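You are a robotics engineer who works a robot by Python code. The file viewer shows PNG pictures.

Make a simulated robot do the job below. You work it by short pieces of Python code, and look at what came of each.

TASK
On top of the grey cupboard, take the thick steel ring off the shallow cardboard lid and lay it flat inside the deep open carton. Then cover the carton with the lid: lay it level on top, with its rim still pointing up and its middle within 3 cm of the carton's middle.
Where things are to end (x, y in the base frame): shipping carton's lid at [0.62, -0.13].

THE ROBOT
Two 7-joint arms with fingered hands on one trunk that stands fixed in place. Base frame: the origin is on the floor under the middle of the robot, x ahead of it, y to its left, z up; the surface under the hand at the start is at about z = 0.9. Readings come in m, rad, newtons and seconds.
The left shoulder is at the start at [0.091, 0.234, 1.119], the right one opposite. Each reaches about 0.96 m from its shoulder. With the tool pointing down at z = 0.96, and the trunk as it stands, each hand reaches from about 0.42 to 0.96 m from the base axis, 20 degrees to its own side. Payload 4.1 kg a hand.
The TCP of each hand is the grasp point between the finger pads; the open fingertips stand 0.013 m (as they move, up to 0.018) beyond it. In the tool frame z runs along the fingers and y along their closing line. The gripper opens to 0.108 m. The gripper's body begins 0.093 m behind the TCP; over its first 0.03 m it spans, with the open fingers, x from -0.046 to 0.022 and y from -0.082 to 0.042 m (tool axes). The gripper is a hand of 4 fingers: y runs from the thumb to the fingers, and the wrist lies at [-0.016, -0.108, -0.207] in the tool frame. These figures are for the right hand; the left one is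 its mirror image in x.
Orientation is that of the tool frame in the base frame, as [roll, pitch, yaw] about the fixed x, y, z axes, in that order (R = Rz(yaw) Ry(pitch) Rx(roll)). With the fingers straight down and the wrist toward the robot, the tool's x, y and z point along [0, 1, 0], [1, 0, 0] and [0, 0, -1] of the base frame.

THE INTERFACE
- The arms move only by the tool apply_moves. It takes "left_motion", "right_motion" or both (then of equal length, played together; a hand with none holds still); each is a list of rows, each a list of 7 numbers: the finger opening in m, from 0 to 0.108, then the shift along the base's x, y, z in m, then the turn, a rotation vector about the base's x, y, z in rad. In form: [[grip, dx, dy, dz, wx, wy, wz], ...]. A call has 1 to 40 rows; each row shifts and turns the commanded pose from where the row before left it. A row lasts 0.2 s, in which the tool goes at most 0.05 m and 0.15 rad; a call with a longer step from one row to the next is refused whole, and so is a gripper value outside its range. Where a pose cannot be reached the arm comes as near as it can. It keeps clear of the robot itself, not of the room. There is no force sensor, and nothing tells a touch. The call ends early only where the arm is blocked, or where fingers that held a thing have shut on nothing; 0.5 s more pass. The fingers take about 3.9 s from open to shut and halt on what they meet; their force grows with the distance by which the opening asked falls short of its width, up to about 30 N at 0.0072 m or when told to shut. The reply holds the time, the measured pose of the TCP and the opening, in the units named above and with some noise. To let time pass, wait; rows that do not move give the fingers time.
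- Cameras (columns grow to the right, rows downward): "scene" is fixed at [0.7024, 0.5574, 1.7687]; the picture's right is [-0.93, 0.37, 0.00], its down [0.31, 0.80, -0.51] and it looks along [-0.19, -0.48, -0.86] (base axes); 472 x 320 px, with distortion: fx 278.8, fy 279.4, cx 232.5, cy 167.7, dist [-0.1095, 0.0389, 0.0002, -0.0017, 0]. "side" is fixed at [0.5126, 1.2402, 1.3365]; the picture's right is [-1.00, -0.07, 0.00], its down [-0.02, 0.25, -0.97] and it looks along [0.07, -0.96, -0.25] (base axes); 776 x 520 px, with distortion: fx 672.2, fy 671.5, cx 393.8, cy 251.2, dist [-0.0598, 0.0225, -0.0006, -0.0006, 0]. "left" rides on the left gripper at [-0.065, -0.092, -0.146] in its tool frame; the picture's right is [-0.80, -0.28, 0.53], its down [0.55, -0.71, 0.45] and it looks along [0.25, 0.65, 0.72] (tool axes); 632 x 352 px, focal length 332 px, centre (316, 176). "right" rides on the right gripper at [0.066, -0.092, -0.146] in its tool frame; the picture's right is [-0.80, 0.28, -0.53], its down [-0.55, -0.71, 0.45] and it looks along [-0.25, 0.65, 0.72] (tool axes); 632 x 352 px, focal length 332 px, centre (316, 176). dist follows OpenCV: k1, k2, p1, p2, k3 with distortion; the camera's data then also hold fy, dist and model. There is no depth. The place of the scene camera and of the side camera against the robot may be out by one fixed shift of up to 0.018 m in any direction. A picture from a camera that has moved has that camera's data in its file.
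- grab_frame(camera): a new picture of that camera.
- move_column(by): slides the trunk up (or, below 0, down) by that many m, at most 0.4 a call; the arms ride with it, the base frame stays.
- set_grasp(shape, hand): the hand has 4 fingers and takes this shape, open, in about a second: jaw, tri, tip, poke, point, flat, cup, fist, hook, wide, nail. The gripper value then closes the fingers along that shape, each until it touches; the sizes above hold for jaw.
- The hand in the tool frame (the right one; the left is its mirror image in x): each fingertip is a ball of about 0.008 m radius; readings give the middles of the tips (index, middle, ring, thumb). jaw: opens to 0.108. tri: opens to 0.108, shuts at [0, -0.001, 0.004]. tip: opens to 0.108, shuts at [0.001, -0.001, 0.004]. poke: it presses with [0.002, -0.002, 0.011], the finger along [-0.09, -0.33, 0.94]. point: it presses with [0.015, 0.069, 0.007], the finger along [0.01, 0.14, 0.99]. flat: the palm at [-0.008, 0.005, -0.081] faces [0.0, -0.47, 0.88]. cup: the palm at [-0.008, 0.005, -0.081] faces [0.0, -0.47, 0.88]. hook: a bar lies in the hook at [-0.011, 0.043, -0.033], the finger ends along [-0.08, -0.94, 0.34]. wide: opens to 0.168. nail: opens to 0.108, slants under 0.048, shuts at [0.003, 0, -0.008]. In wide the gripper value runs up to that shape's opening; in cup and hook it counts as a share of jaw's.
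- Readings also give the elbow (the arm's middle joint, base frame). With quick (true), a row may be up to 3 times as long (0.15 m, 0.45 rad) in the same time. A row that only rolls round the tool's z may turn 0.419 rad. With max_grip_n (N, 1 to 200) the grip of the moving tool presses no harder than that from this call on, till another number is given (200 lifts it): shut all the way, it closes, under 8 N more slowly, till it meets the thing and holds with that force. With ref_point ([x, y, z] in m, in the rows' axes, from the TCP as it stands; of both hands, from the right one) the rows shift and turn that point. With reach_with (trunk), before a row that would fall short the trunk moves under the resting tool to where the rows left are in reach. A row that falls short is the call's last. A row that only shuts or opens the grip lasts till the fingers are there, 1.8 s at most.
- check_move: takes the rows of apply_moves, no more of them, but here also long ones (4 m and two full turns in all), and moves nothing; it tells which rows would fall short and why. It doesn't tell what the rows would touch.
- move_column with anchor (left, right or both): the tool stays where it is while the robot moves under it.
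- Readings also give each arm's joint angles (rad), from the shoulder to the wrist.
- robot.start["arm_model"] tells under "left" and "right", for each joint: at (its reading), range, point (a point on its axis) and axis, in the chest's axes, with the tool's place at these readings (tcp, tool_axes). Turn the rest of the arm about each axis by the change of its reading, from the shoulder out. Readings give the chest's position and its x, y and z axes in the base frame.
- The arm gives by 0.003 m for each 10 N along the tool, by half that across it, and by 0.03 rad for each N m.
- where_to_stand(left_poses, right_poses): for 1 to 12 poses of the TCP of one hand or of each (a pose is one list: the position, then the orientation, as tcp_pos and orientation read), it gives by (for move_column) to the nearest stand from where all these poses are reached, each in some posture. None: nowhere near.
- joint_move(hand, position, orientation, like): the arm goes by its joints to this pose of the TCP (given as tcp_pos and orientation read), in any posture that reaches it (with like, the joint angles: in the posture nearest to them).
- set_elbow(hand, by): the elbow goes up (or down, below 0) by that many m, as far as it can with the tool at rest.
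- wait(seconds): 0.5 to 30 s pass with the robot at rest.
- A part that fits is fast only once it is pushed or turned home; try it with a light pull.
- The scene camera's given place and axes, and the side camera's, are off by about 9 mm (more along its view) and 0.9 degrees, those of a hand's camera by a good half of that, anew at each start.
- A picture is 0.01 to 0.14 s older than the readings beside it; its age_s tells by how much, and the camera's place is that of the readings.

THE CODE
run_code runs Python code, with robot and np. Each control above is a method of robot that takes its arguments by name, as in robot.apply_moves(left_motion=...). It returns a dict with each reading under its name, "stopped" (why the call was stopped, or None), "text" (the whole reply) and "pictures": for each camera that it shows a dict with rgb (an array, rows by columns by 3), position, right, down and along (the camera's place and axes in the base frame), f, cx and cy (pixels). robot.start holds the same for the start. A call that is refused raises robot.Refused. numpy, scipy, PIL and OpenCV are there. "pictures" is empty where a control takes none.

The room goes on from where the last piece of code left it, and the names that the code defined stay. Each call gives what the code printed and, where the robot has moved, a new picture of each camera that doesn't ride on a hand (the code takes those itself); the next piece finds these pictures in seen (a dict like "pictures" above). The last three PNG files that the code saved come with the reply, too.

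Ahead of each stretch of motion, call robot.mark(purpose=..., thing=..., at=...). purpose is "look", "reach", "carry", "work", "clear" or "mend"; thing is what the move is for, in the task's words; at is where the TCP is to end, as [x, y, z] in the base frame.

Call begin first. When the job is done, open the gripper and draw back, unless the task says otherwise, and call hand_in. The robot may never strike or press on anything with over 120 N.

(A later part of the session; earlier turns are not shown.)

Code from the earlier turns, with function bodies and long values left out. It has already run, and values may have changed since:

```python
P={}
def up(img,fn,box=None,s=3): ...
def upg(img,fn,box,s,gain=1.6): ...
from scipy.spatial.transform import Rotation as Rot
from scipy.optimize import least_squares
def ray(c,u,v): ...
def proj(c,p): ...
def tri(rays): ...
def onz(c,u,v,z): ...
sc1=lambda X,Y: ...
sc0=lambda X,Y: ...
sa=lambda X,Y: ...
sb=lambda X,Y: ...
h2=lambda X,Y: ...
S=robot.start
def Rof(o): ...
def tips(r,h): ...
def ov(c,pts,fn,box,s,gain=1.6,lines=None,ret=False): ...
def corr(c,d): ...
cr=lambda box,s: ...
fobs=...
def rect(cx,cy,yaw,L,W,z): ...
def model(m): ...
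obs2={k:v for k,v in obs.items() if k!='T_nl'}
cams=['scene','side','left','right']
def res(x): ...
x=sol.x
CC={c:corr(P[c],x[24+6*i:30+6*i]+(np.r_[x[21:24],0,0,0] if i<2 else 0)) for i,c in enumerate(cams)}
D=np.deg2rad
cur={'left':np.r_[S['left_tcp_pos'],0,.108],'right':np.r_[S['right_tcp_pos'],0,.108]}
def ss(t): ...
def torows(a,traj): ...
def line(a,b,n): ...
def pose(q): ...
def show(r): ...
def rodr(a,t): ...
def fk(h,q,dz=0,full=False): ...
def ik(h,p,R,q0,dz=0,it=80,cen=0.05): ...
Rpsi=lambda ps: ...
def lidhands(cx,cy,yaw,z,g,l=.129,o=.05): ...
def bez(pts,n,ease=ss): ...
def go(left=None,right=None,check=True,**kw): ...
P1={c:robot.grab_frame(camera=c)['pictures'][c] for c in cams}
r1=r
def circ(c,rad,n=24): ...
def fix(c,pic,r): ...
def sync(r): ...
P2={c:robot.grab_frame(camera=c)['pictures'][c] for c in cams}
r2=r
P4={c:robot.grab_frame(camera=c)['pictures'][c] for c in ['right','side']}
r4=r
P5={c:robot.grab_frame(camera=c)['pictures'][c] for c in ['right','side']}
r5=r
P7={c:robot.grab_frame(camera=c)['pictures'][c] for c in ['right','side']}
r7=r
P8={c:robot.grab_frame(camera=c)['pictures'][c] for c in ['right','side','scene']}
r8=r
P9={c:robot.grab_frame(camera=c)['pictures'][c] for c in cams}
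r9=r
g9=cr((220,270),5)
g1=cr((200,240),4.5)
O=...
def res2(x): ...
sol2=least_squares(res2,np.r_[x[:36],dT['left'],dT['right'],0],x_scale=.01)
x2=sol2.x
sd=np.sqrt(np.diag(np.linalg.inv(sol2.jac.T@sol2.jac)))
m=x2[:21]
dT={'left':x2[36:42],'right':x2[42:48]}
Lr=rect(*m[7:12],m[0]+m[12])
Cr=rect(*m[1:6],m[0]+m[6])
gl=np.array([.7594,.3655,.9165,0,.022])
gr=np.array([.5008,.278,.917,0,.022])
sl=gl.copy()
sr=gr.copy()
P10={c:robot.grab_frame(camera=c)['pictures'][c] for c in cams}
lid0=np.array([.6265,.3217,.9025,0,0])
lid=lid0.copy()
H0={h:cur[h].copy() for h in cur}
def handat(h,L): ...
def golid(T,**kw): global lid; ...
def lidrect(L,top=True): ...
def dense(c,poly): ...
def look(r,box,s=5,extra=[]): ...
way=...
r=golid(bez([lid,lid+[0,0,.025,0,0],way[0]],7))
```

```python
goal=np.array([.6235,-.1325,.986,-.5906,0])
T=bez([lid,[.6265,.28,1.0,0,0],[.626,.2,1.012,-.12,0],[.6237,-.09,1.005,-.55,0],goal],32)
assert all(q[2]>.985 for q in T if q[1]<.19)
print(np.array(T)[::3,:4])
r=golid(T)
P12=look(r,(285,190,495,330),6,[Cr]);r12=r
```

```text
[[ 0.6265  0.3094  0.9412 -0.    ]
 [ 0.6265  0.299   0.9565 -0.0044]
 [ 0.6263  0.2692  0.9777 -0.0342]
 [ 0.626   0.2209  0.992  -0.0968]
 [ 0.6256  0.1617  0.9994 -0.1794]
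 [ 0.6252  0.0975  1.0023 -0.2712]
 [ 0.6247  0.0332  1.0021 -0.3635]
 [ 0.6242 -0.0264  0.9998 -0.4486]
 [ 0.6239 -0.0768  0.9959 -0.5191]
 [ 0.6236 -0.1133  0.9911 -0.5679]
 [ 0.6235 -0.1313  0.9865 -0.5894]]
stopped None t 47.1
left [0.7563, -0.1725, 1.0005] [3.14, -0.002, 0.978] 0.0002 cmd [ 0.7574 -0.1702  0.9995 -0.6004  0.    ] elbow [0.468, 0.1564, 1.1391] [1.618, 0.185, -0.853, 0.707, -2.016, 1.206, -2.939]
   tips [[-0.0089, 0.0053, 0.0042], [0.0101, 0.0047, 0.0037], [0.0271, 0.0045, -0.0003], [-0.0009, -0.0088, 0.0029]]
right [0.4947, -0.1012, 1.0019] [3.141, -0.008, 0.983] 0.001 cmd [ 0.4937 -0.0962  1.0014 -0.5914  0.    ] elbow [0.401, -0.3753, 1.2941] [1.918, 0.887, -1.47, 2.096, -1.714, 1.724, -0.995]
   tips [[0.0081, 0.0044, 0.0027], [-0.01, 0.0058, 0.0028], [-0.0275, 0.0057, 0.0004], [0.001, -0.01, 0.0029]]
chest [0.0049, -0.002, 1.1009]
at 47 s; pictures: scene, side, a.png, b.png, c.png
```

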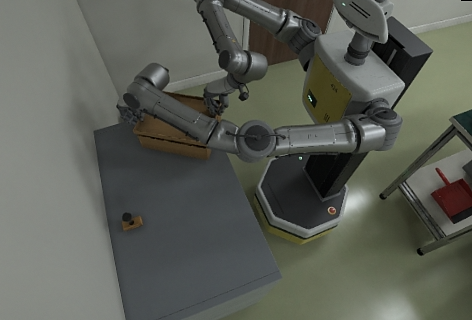

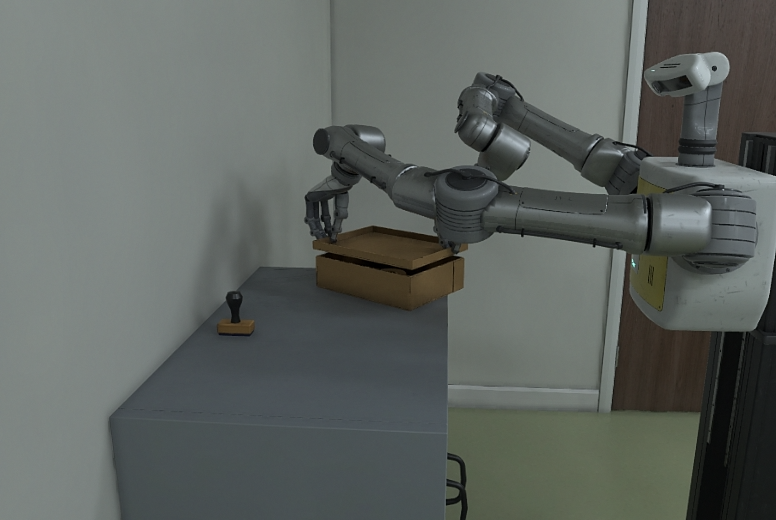

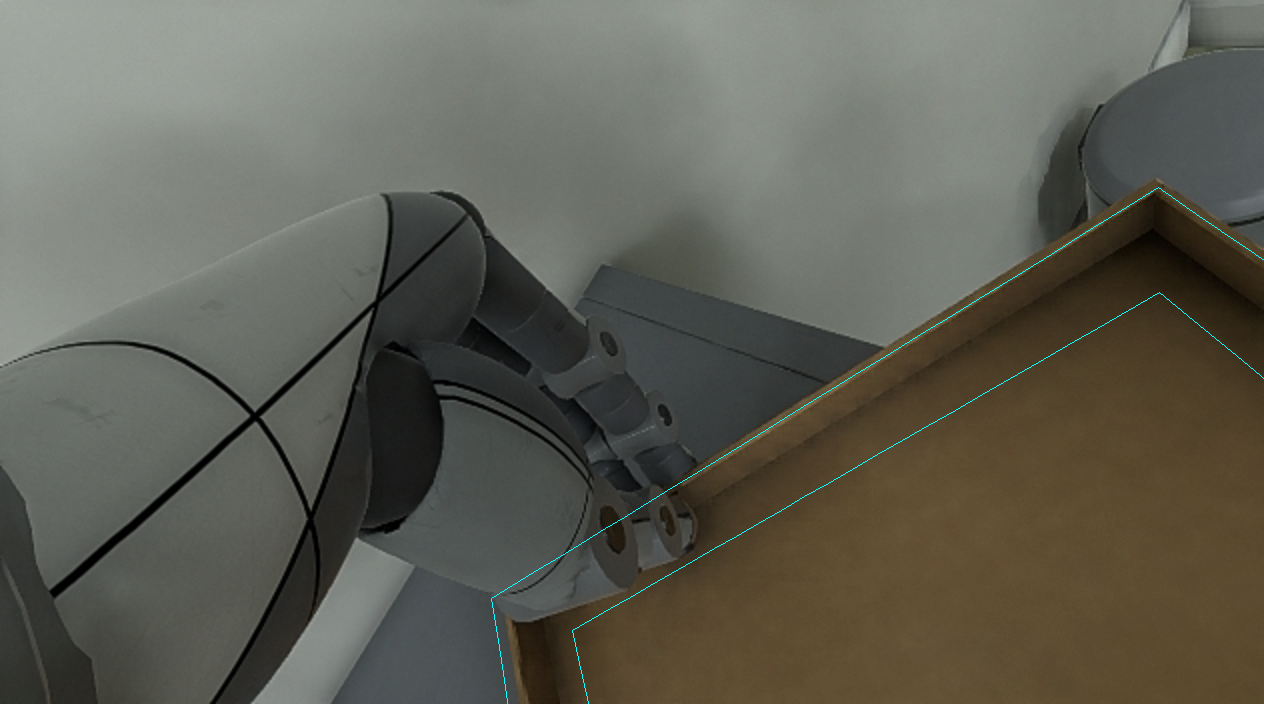

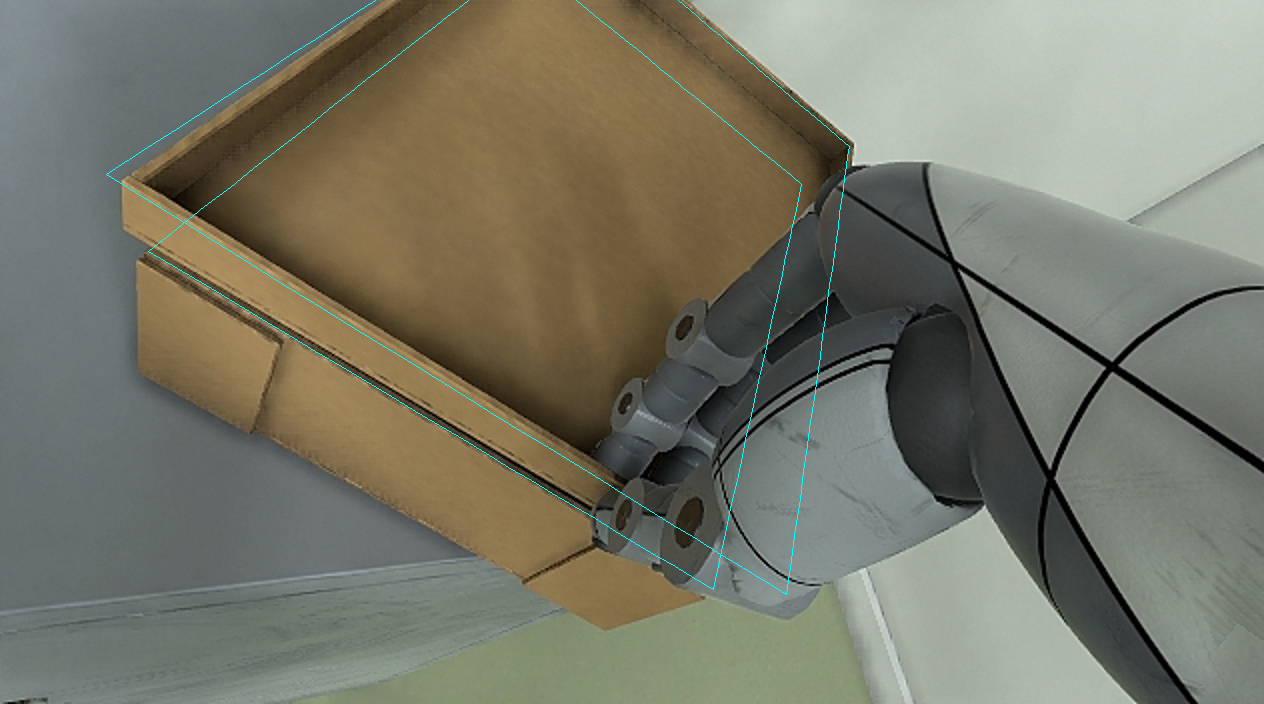

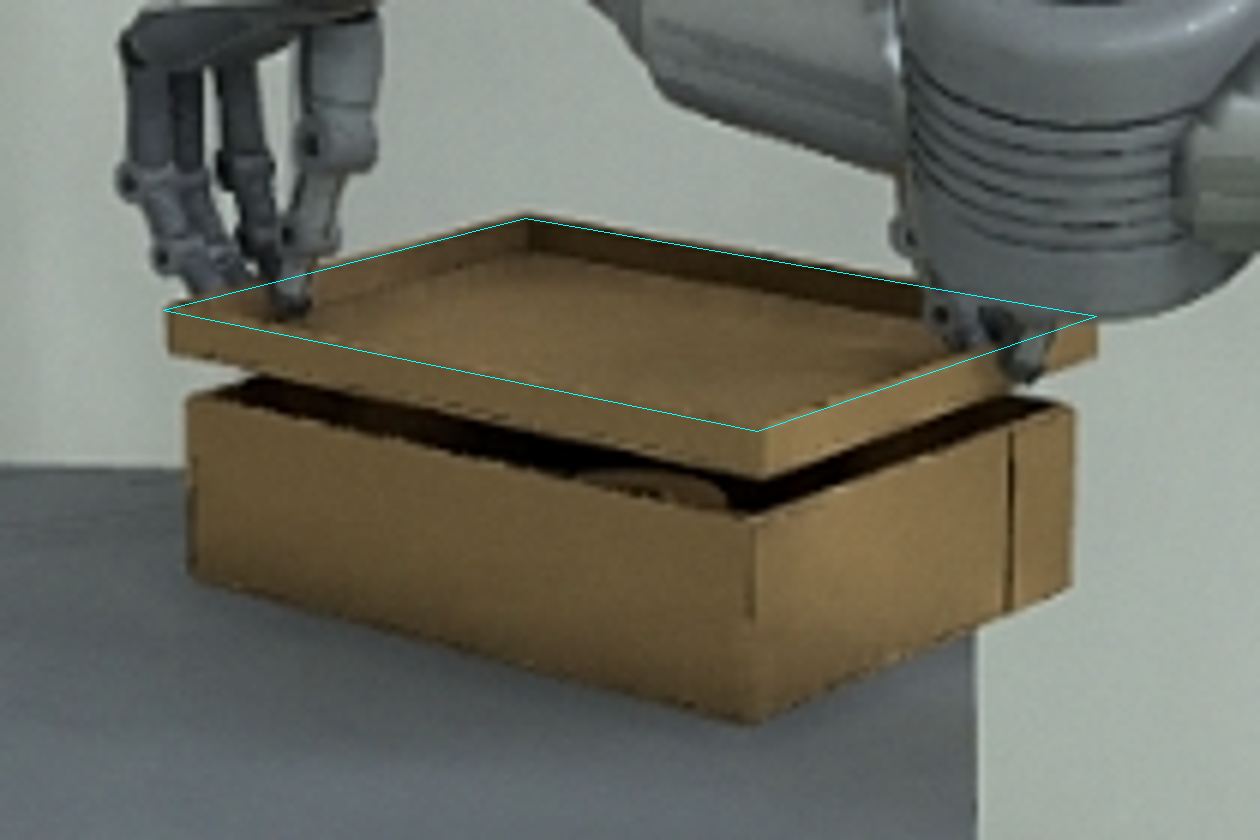

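```python
g2=np.array([.6235,-.129,.9705,-.597,0])
r=golid(bez([lid,g2+[0,0,.008,0,0],g2],6))
P13=look(r,(285,190,495,330),6,[]);r13=r
```

```text
stopped None t 48.8
left [0.7573, -0.17, 0.986] [3.141, -0.002, 0.971] 0.0002 cmd [ 0.7571 -0.1676  0.984  -0.6068  0.    ] elbow [0.4681, 0.1582, 1.1316] [1.593, 0.19, -0.864, 0.726, -2.018, 1.189, -2.939]
   tips [[-0.0089, 0.0053, 0.0042], [0.0101, 0.0047, 0.0037], [0.0271, 0.0045, -0.0003], [-0.0009, -0.0088, 0.0029]]
right [0.493, -0.0957, 0.9848] [-3.139, -0.009, 0.973] 0.0017 cmd [ 0.494  -0.0919  0.9859 -0.5978  0.    ] elbow [0.4138, -0.3696, 1.2858] [1.894, 0.859, -1.484, 2.094, -1.738, 1.719, -0.96]
   tips [[0.0081, 0.0038, 0.0031], [-0.0104, 0.0038, 0.0023], [-0.0285, 0.004, -0.0005], [0.001, -0.01, 0.0029]]
chest [0.0055, -0.0003, 1.1016]
at 49 s; pictures: scene, side, a.png, b.png, c.png
```

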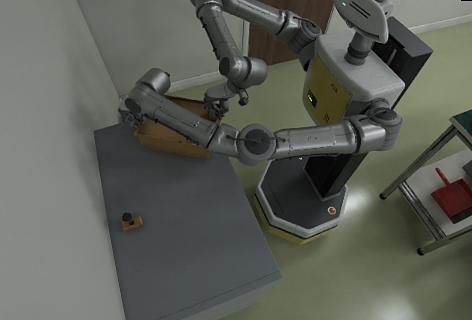

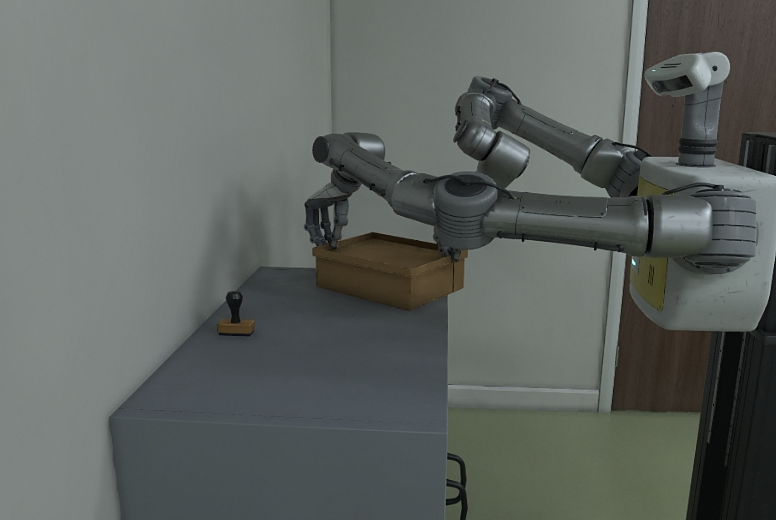

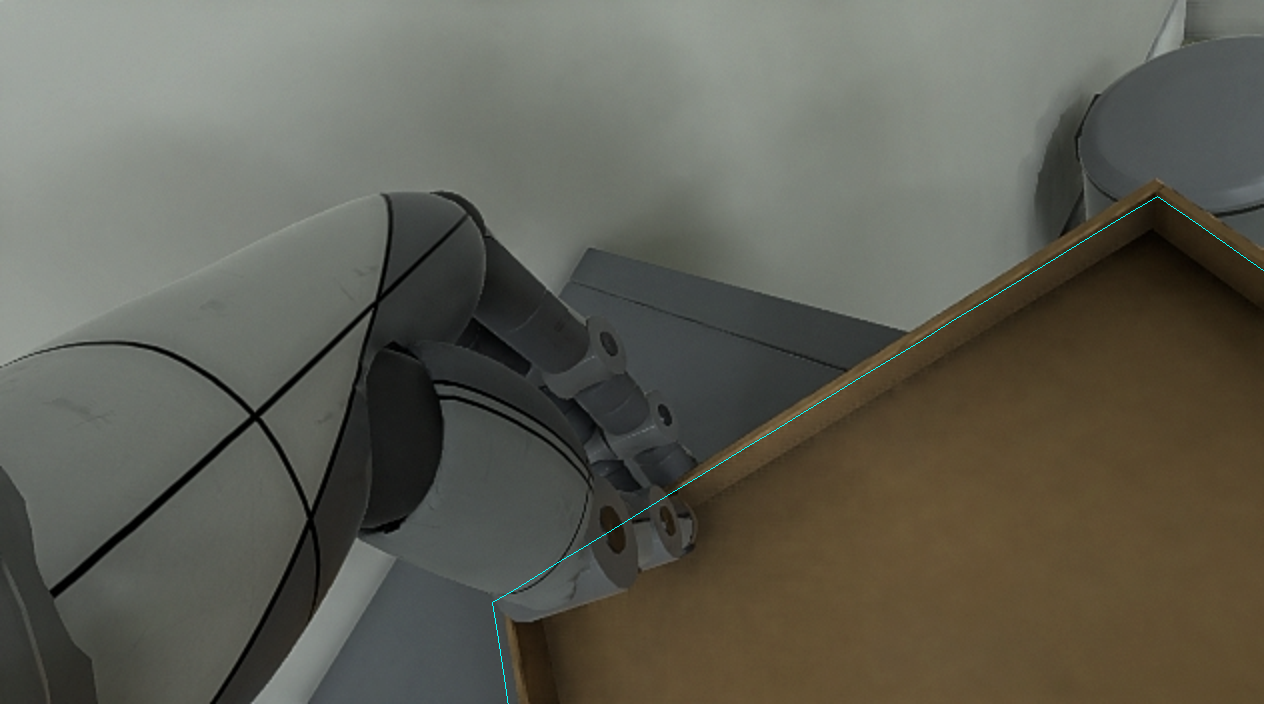

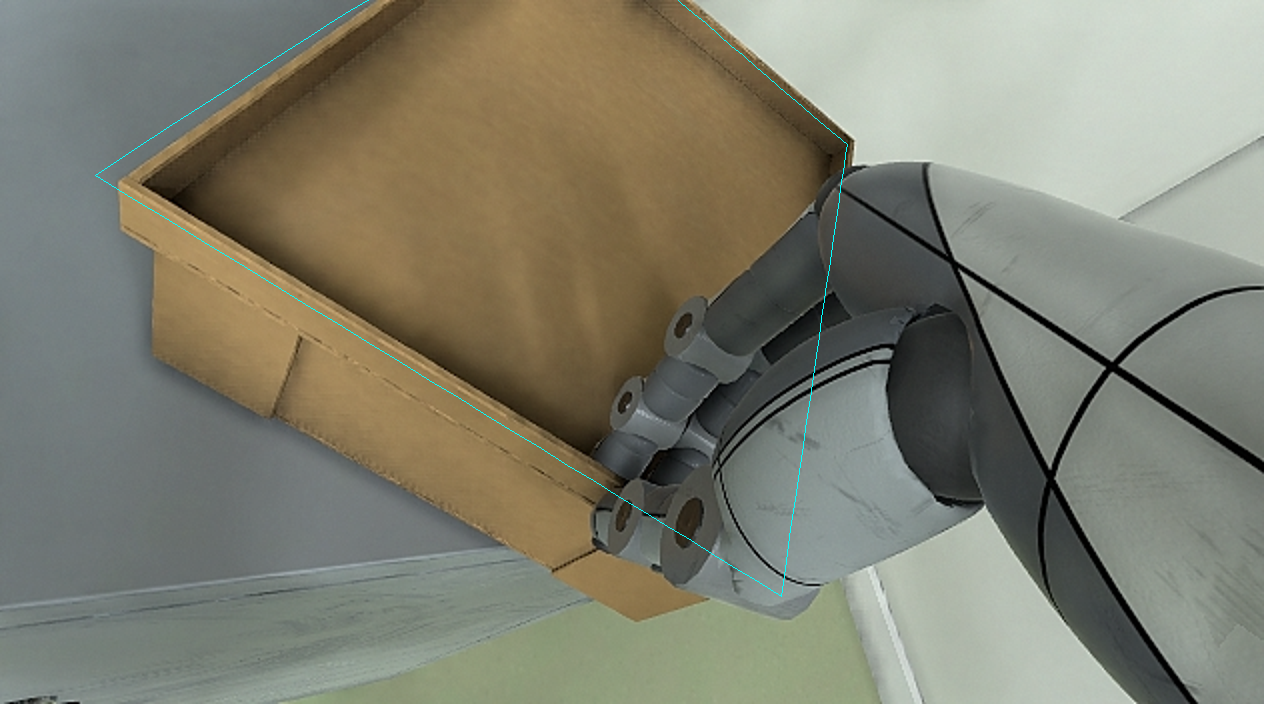

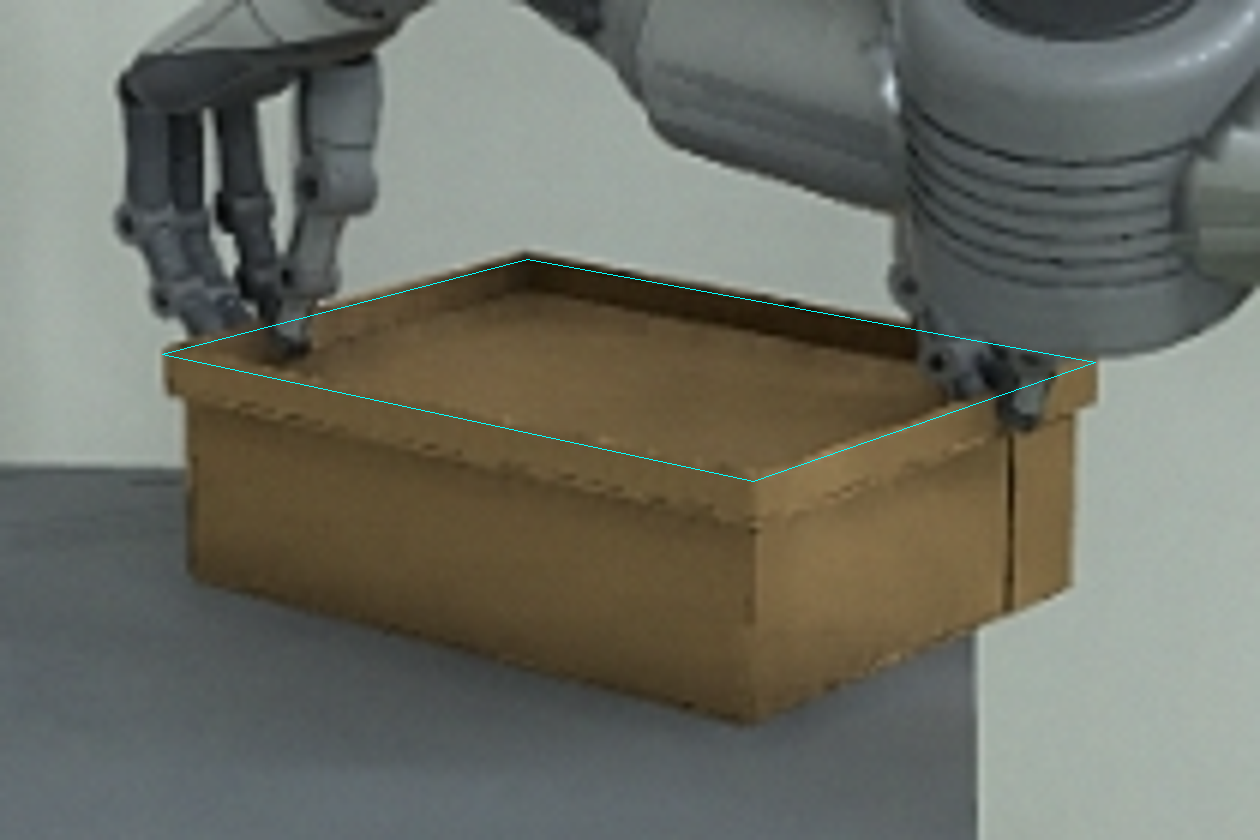

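```python
al=cur['left'].copy();ar=cur['right'].copy();al[4]=ar[4]=.03
el=np.array([.70,.06,1.08,D(-12),.06]);er=np.array([.48,-.22,1.09,D(-22),.06])
u=np.array([0,0,1,0,0.])
Lt=[al+u*z for z in (.0005,.001,.0015,.002,.0025,.003,.004)];Rt=[ar+u*z for z in (.0005,.001,.0015,.002,.0025,.003,.004)]
Lt+=bez([Lt[-1],al+u*.06,al+u*.08+[-.005,.005,0,.06,0],el],13);Rt+=bez([Rt[-1],ar+u*.06,ar+u*.08,er],13)
print(np.array(Lt)[7:,:3])
robot.mark(purpose='clear',thing='shallow cardboard lid',at=[float(v) for v in er[:3]])
r=go(Lt,Rt)
P14={c:robot.grab_frame(camera=c)['pictures'][c] for c in cams}
ideal=lidrect(np.array([m[1],m[2],m[0]+m[6],m[3]]))
ov(fix('scene',P14['scene'],r),[],'a.png',(120,75,240,175),9,1.6,[ideal])
ov(fix('side',P14['side'],r),[],'c.png',(285,190,495,330),6,1.5,[ideal])
cc=fix('right',P14['right'],r);ov(cc,[],'b.png',None,2,1.1,dense(cc,ideal))
```

```text
[[ 0.7571 -0.1676  0.9927]
 [ 0.7569 -0.1671  1.0059]
 [ 0.7553 -0.1627  1.0252]
 [ 0.7506 -0.1465  1.0438]
 [ 0.7438 -0.1207  1.0555]
 [ 0.7362 -0.091   1.0629]
 [ 0.7286 -0.0601  1.0682]
 [ 0.7213 -0.0297  1.072 ]
 [ 0.7145 -0.0014  1.075 ]
 [ 0.7087  0.0232  1.0772]
 [ 0.7041  0.0426  1.0787]
 [ 0.7011  0.0554  1.0797]
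 [ 0.7     0.06    1.08  ]]
stopped None t 55.5
left [0.6994, 0.0614, 1.082] [3.14, -0.003, 1.363] 0.0589 cmd [ 0.7     0.06    1.08   -0.2094  0.06  ] elbow [0.449, 0.3726, 1.1605] [1.499, 0.74, -0.784, 1.422, -2.023, 1.567, -2.466]
   tips [[-0.0076, 0.0376, 0.004], [0.0094, 0.037, 0.0039], [0.0279, 0.0389, 0.0], [0.0043, -0.0379, 0.0032]]
right [0.4787, -0.2212, 1.0914] [3.14, -0.006, 1.18] 0.0589 cmd [ 0.48  -0.22   1.09  -0.384  0.06 ] elbow [0.2812, -0.5188, 1.3038] [1.941, 1.386, -1.342, 2.192, -1.634, 1.634, -1.557]
   tips [[0.009, 0.0372, 0.0037], [-0.009, 0.0374, 0.0044], [-0.0277, 0.0381, 0.0001], [-0.0046, -0.0382, 0.0035]]
chest [0.0042, -0.0008, 1.1024]
at 55 s; pictures: scene, side, a.png, c.png, b.png
```

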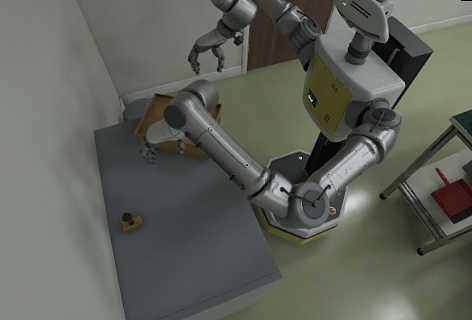

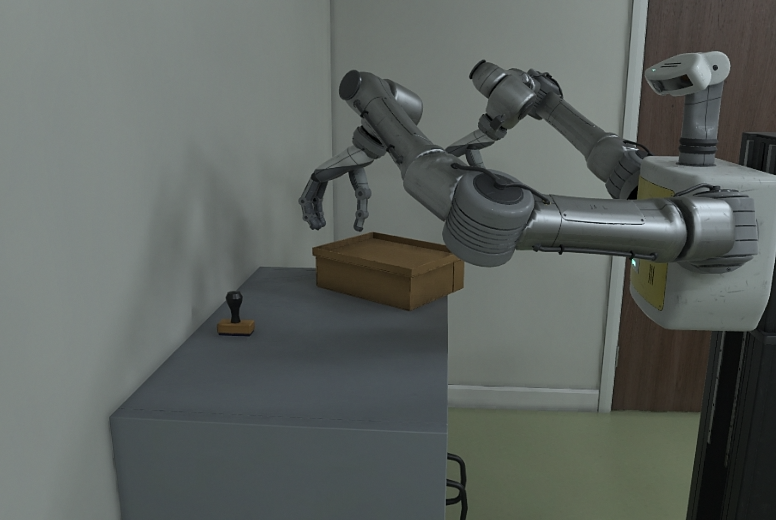

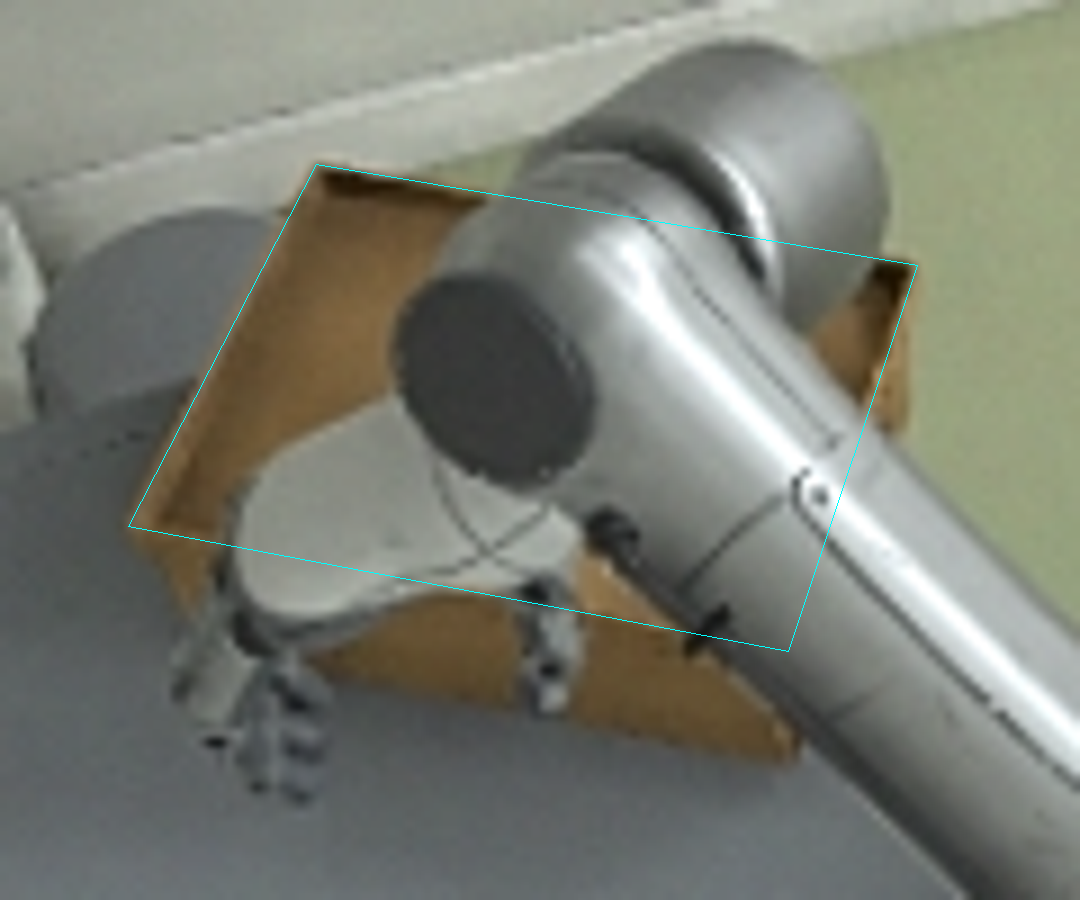

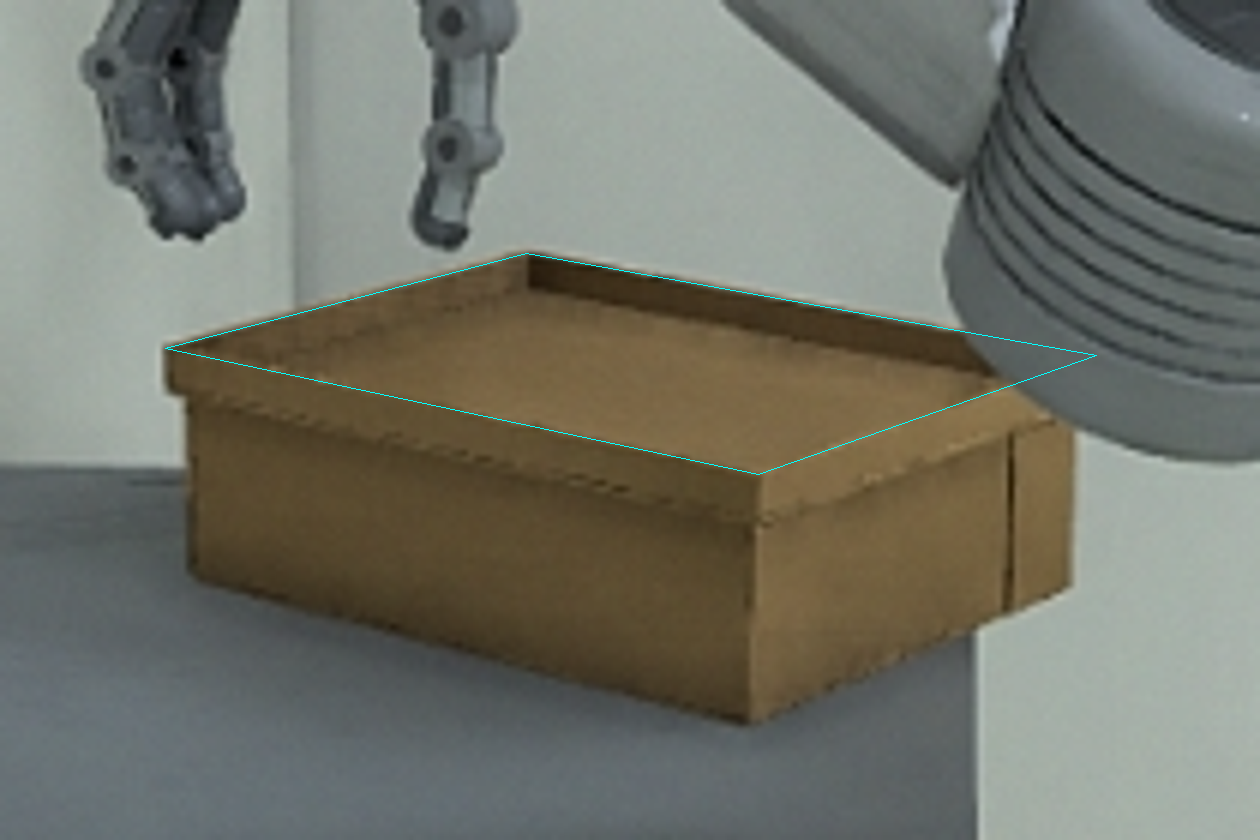

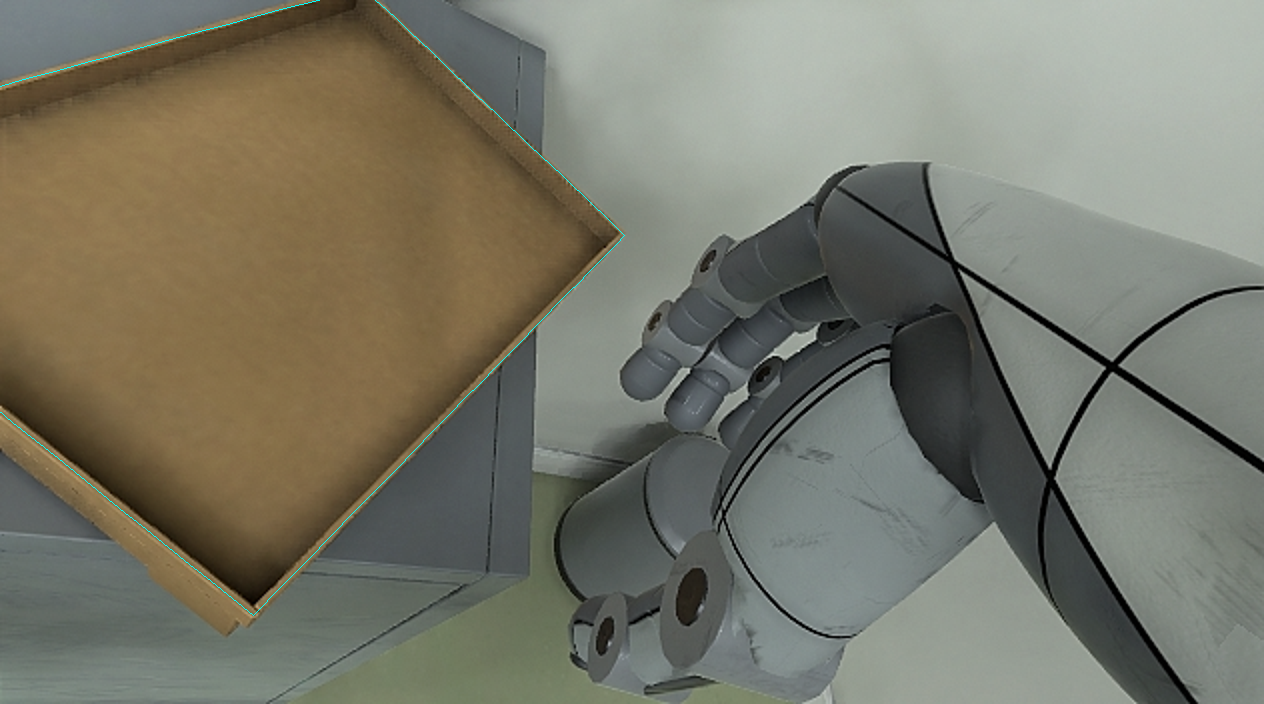

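Request:
hand_in()

```text
Handed in.
```

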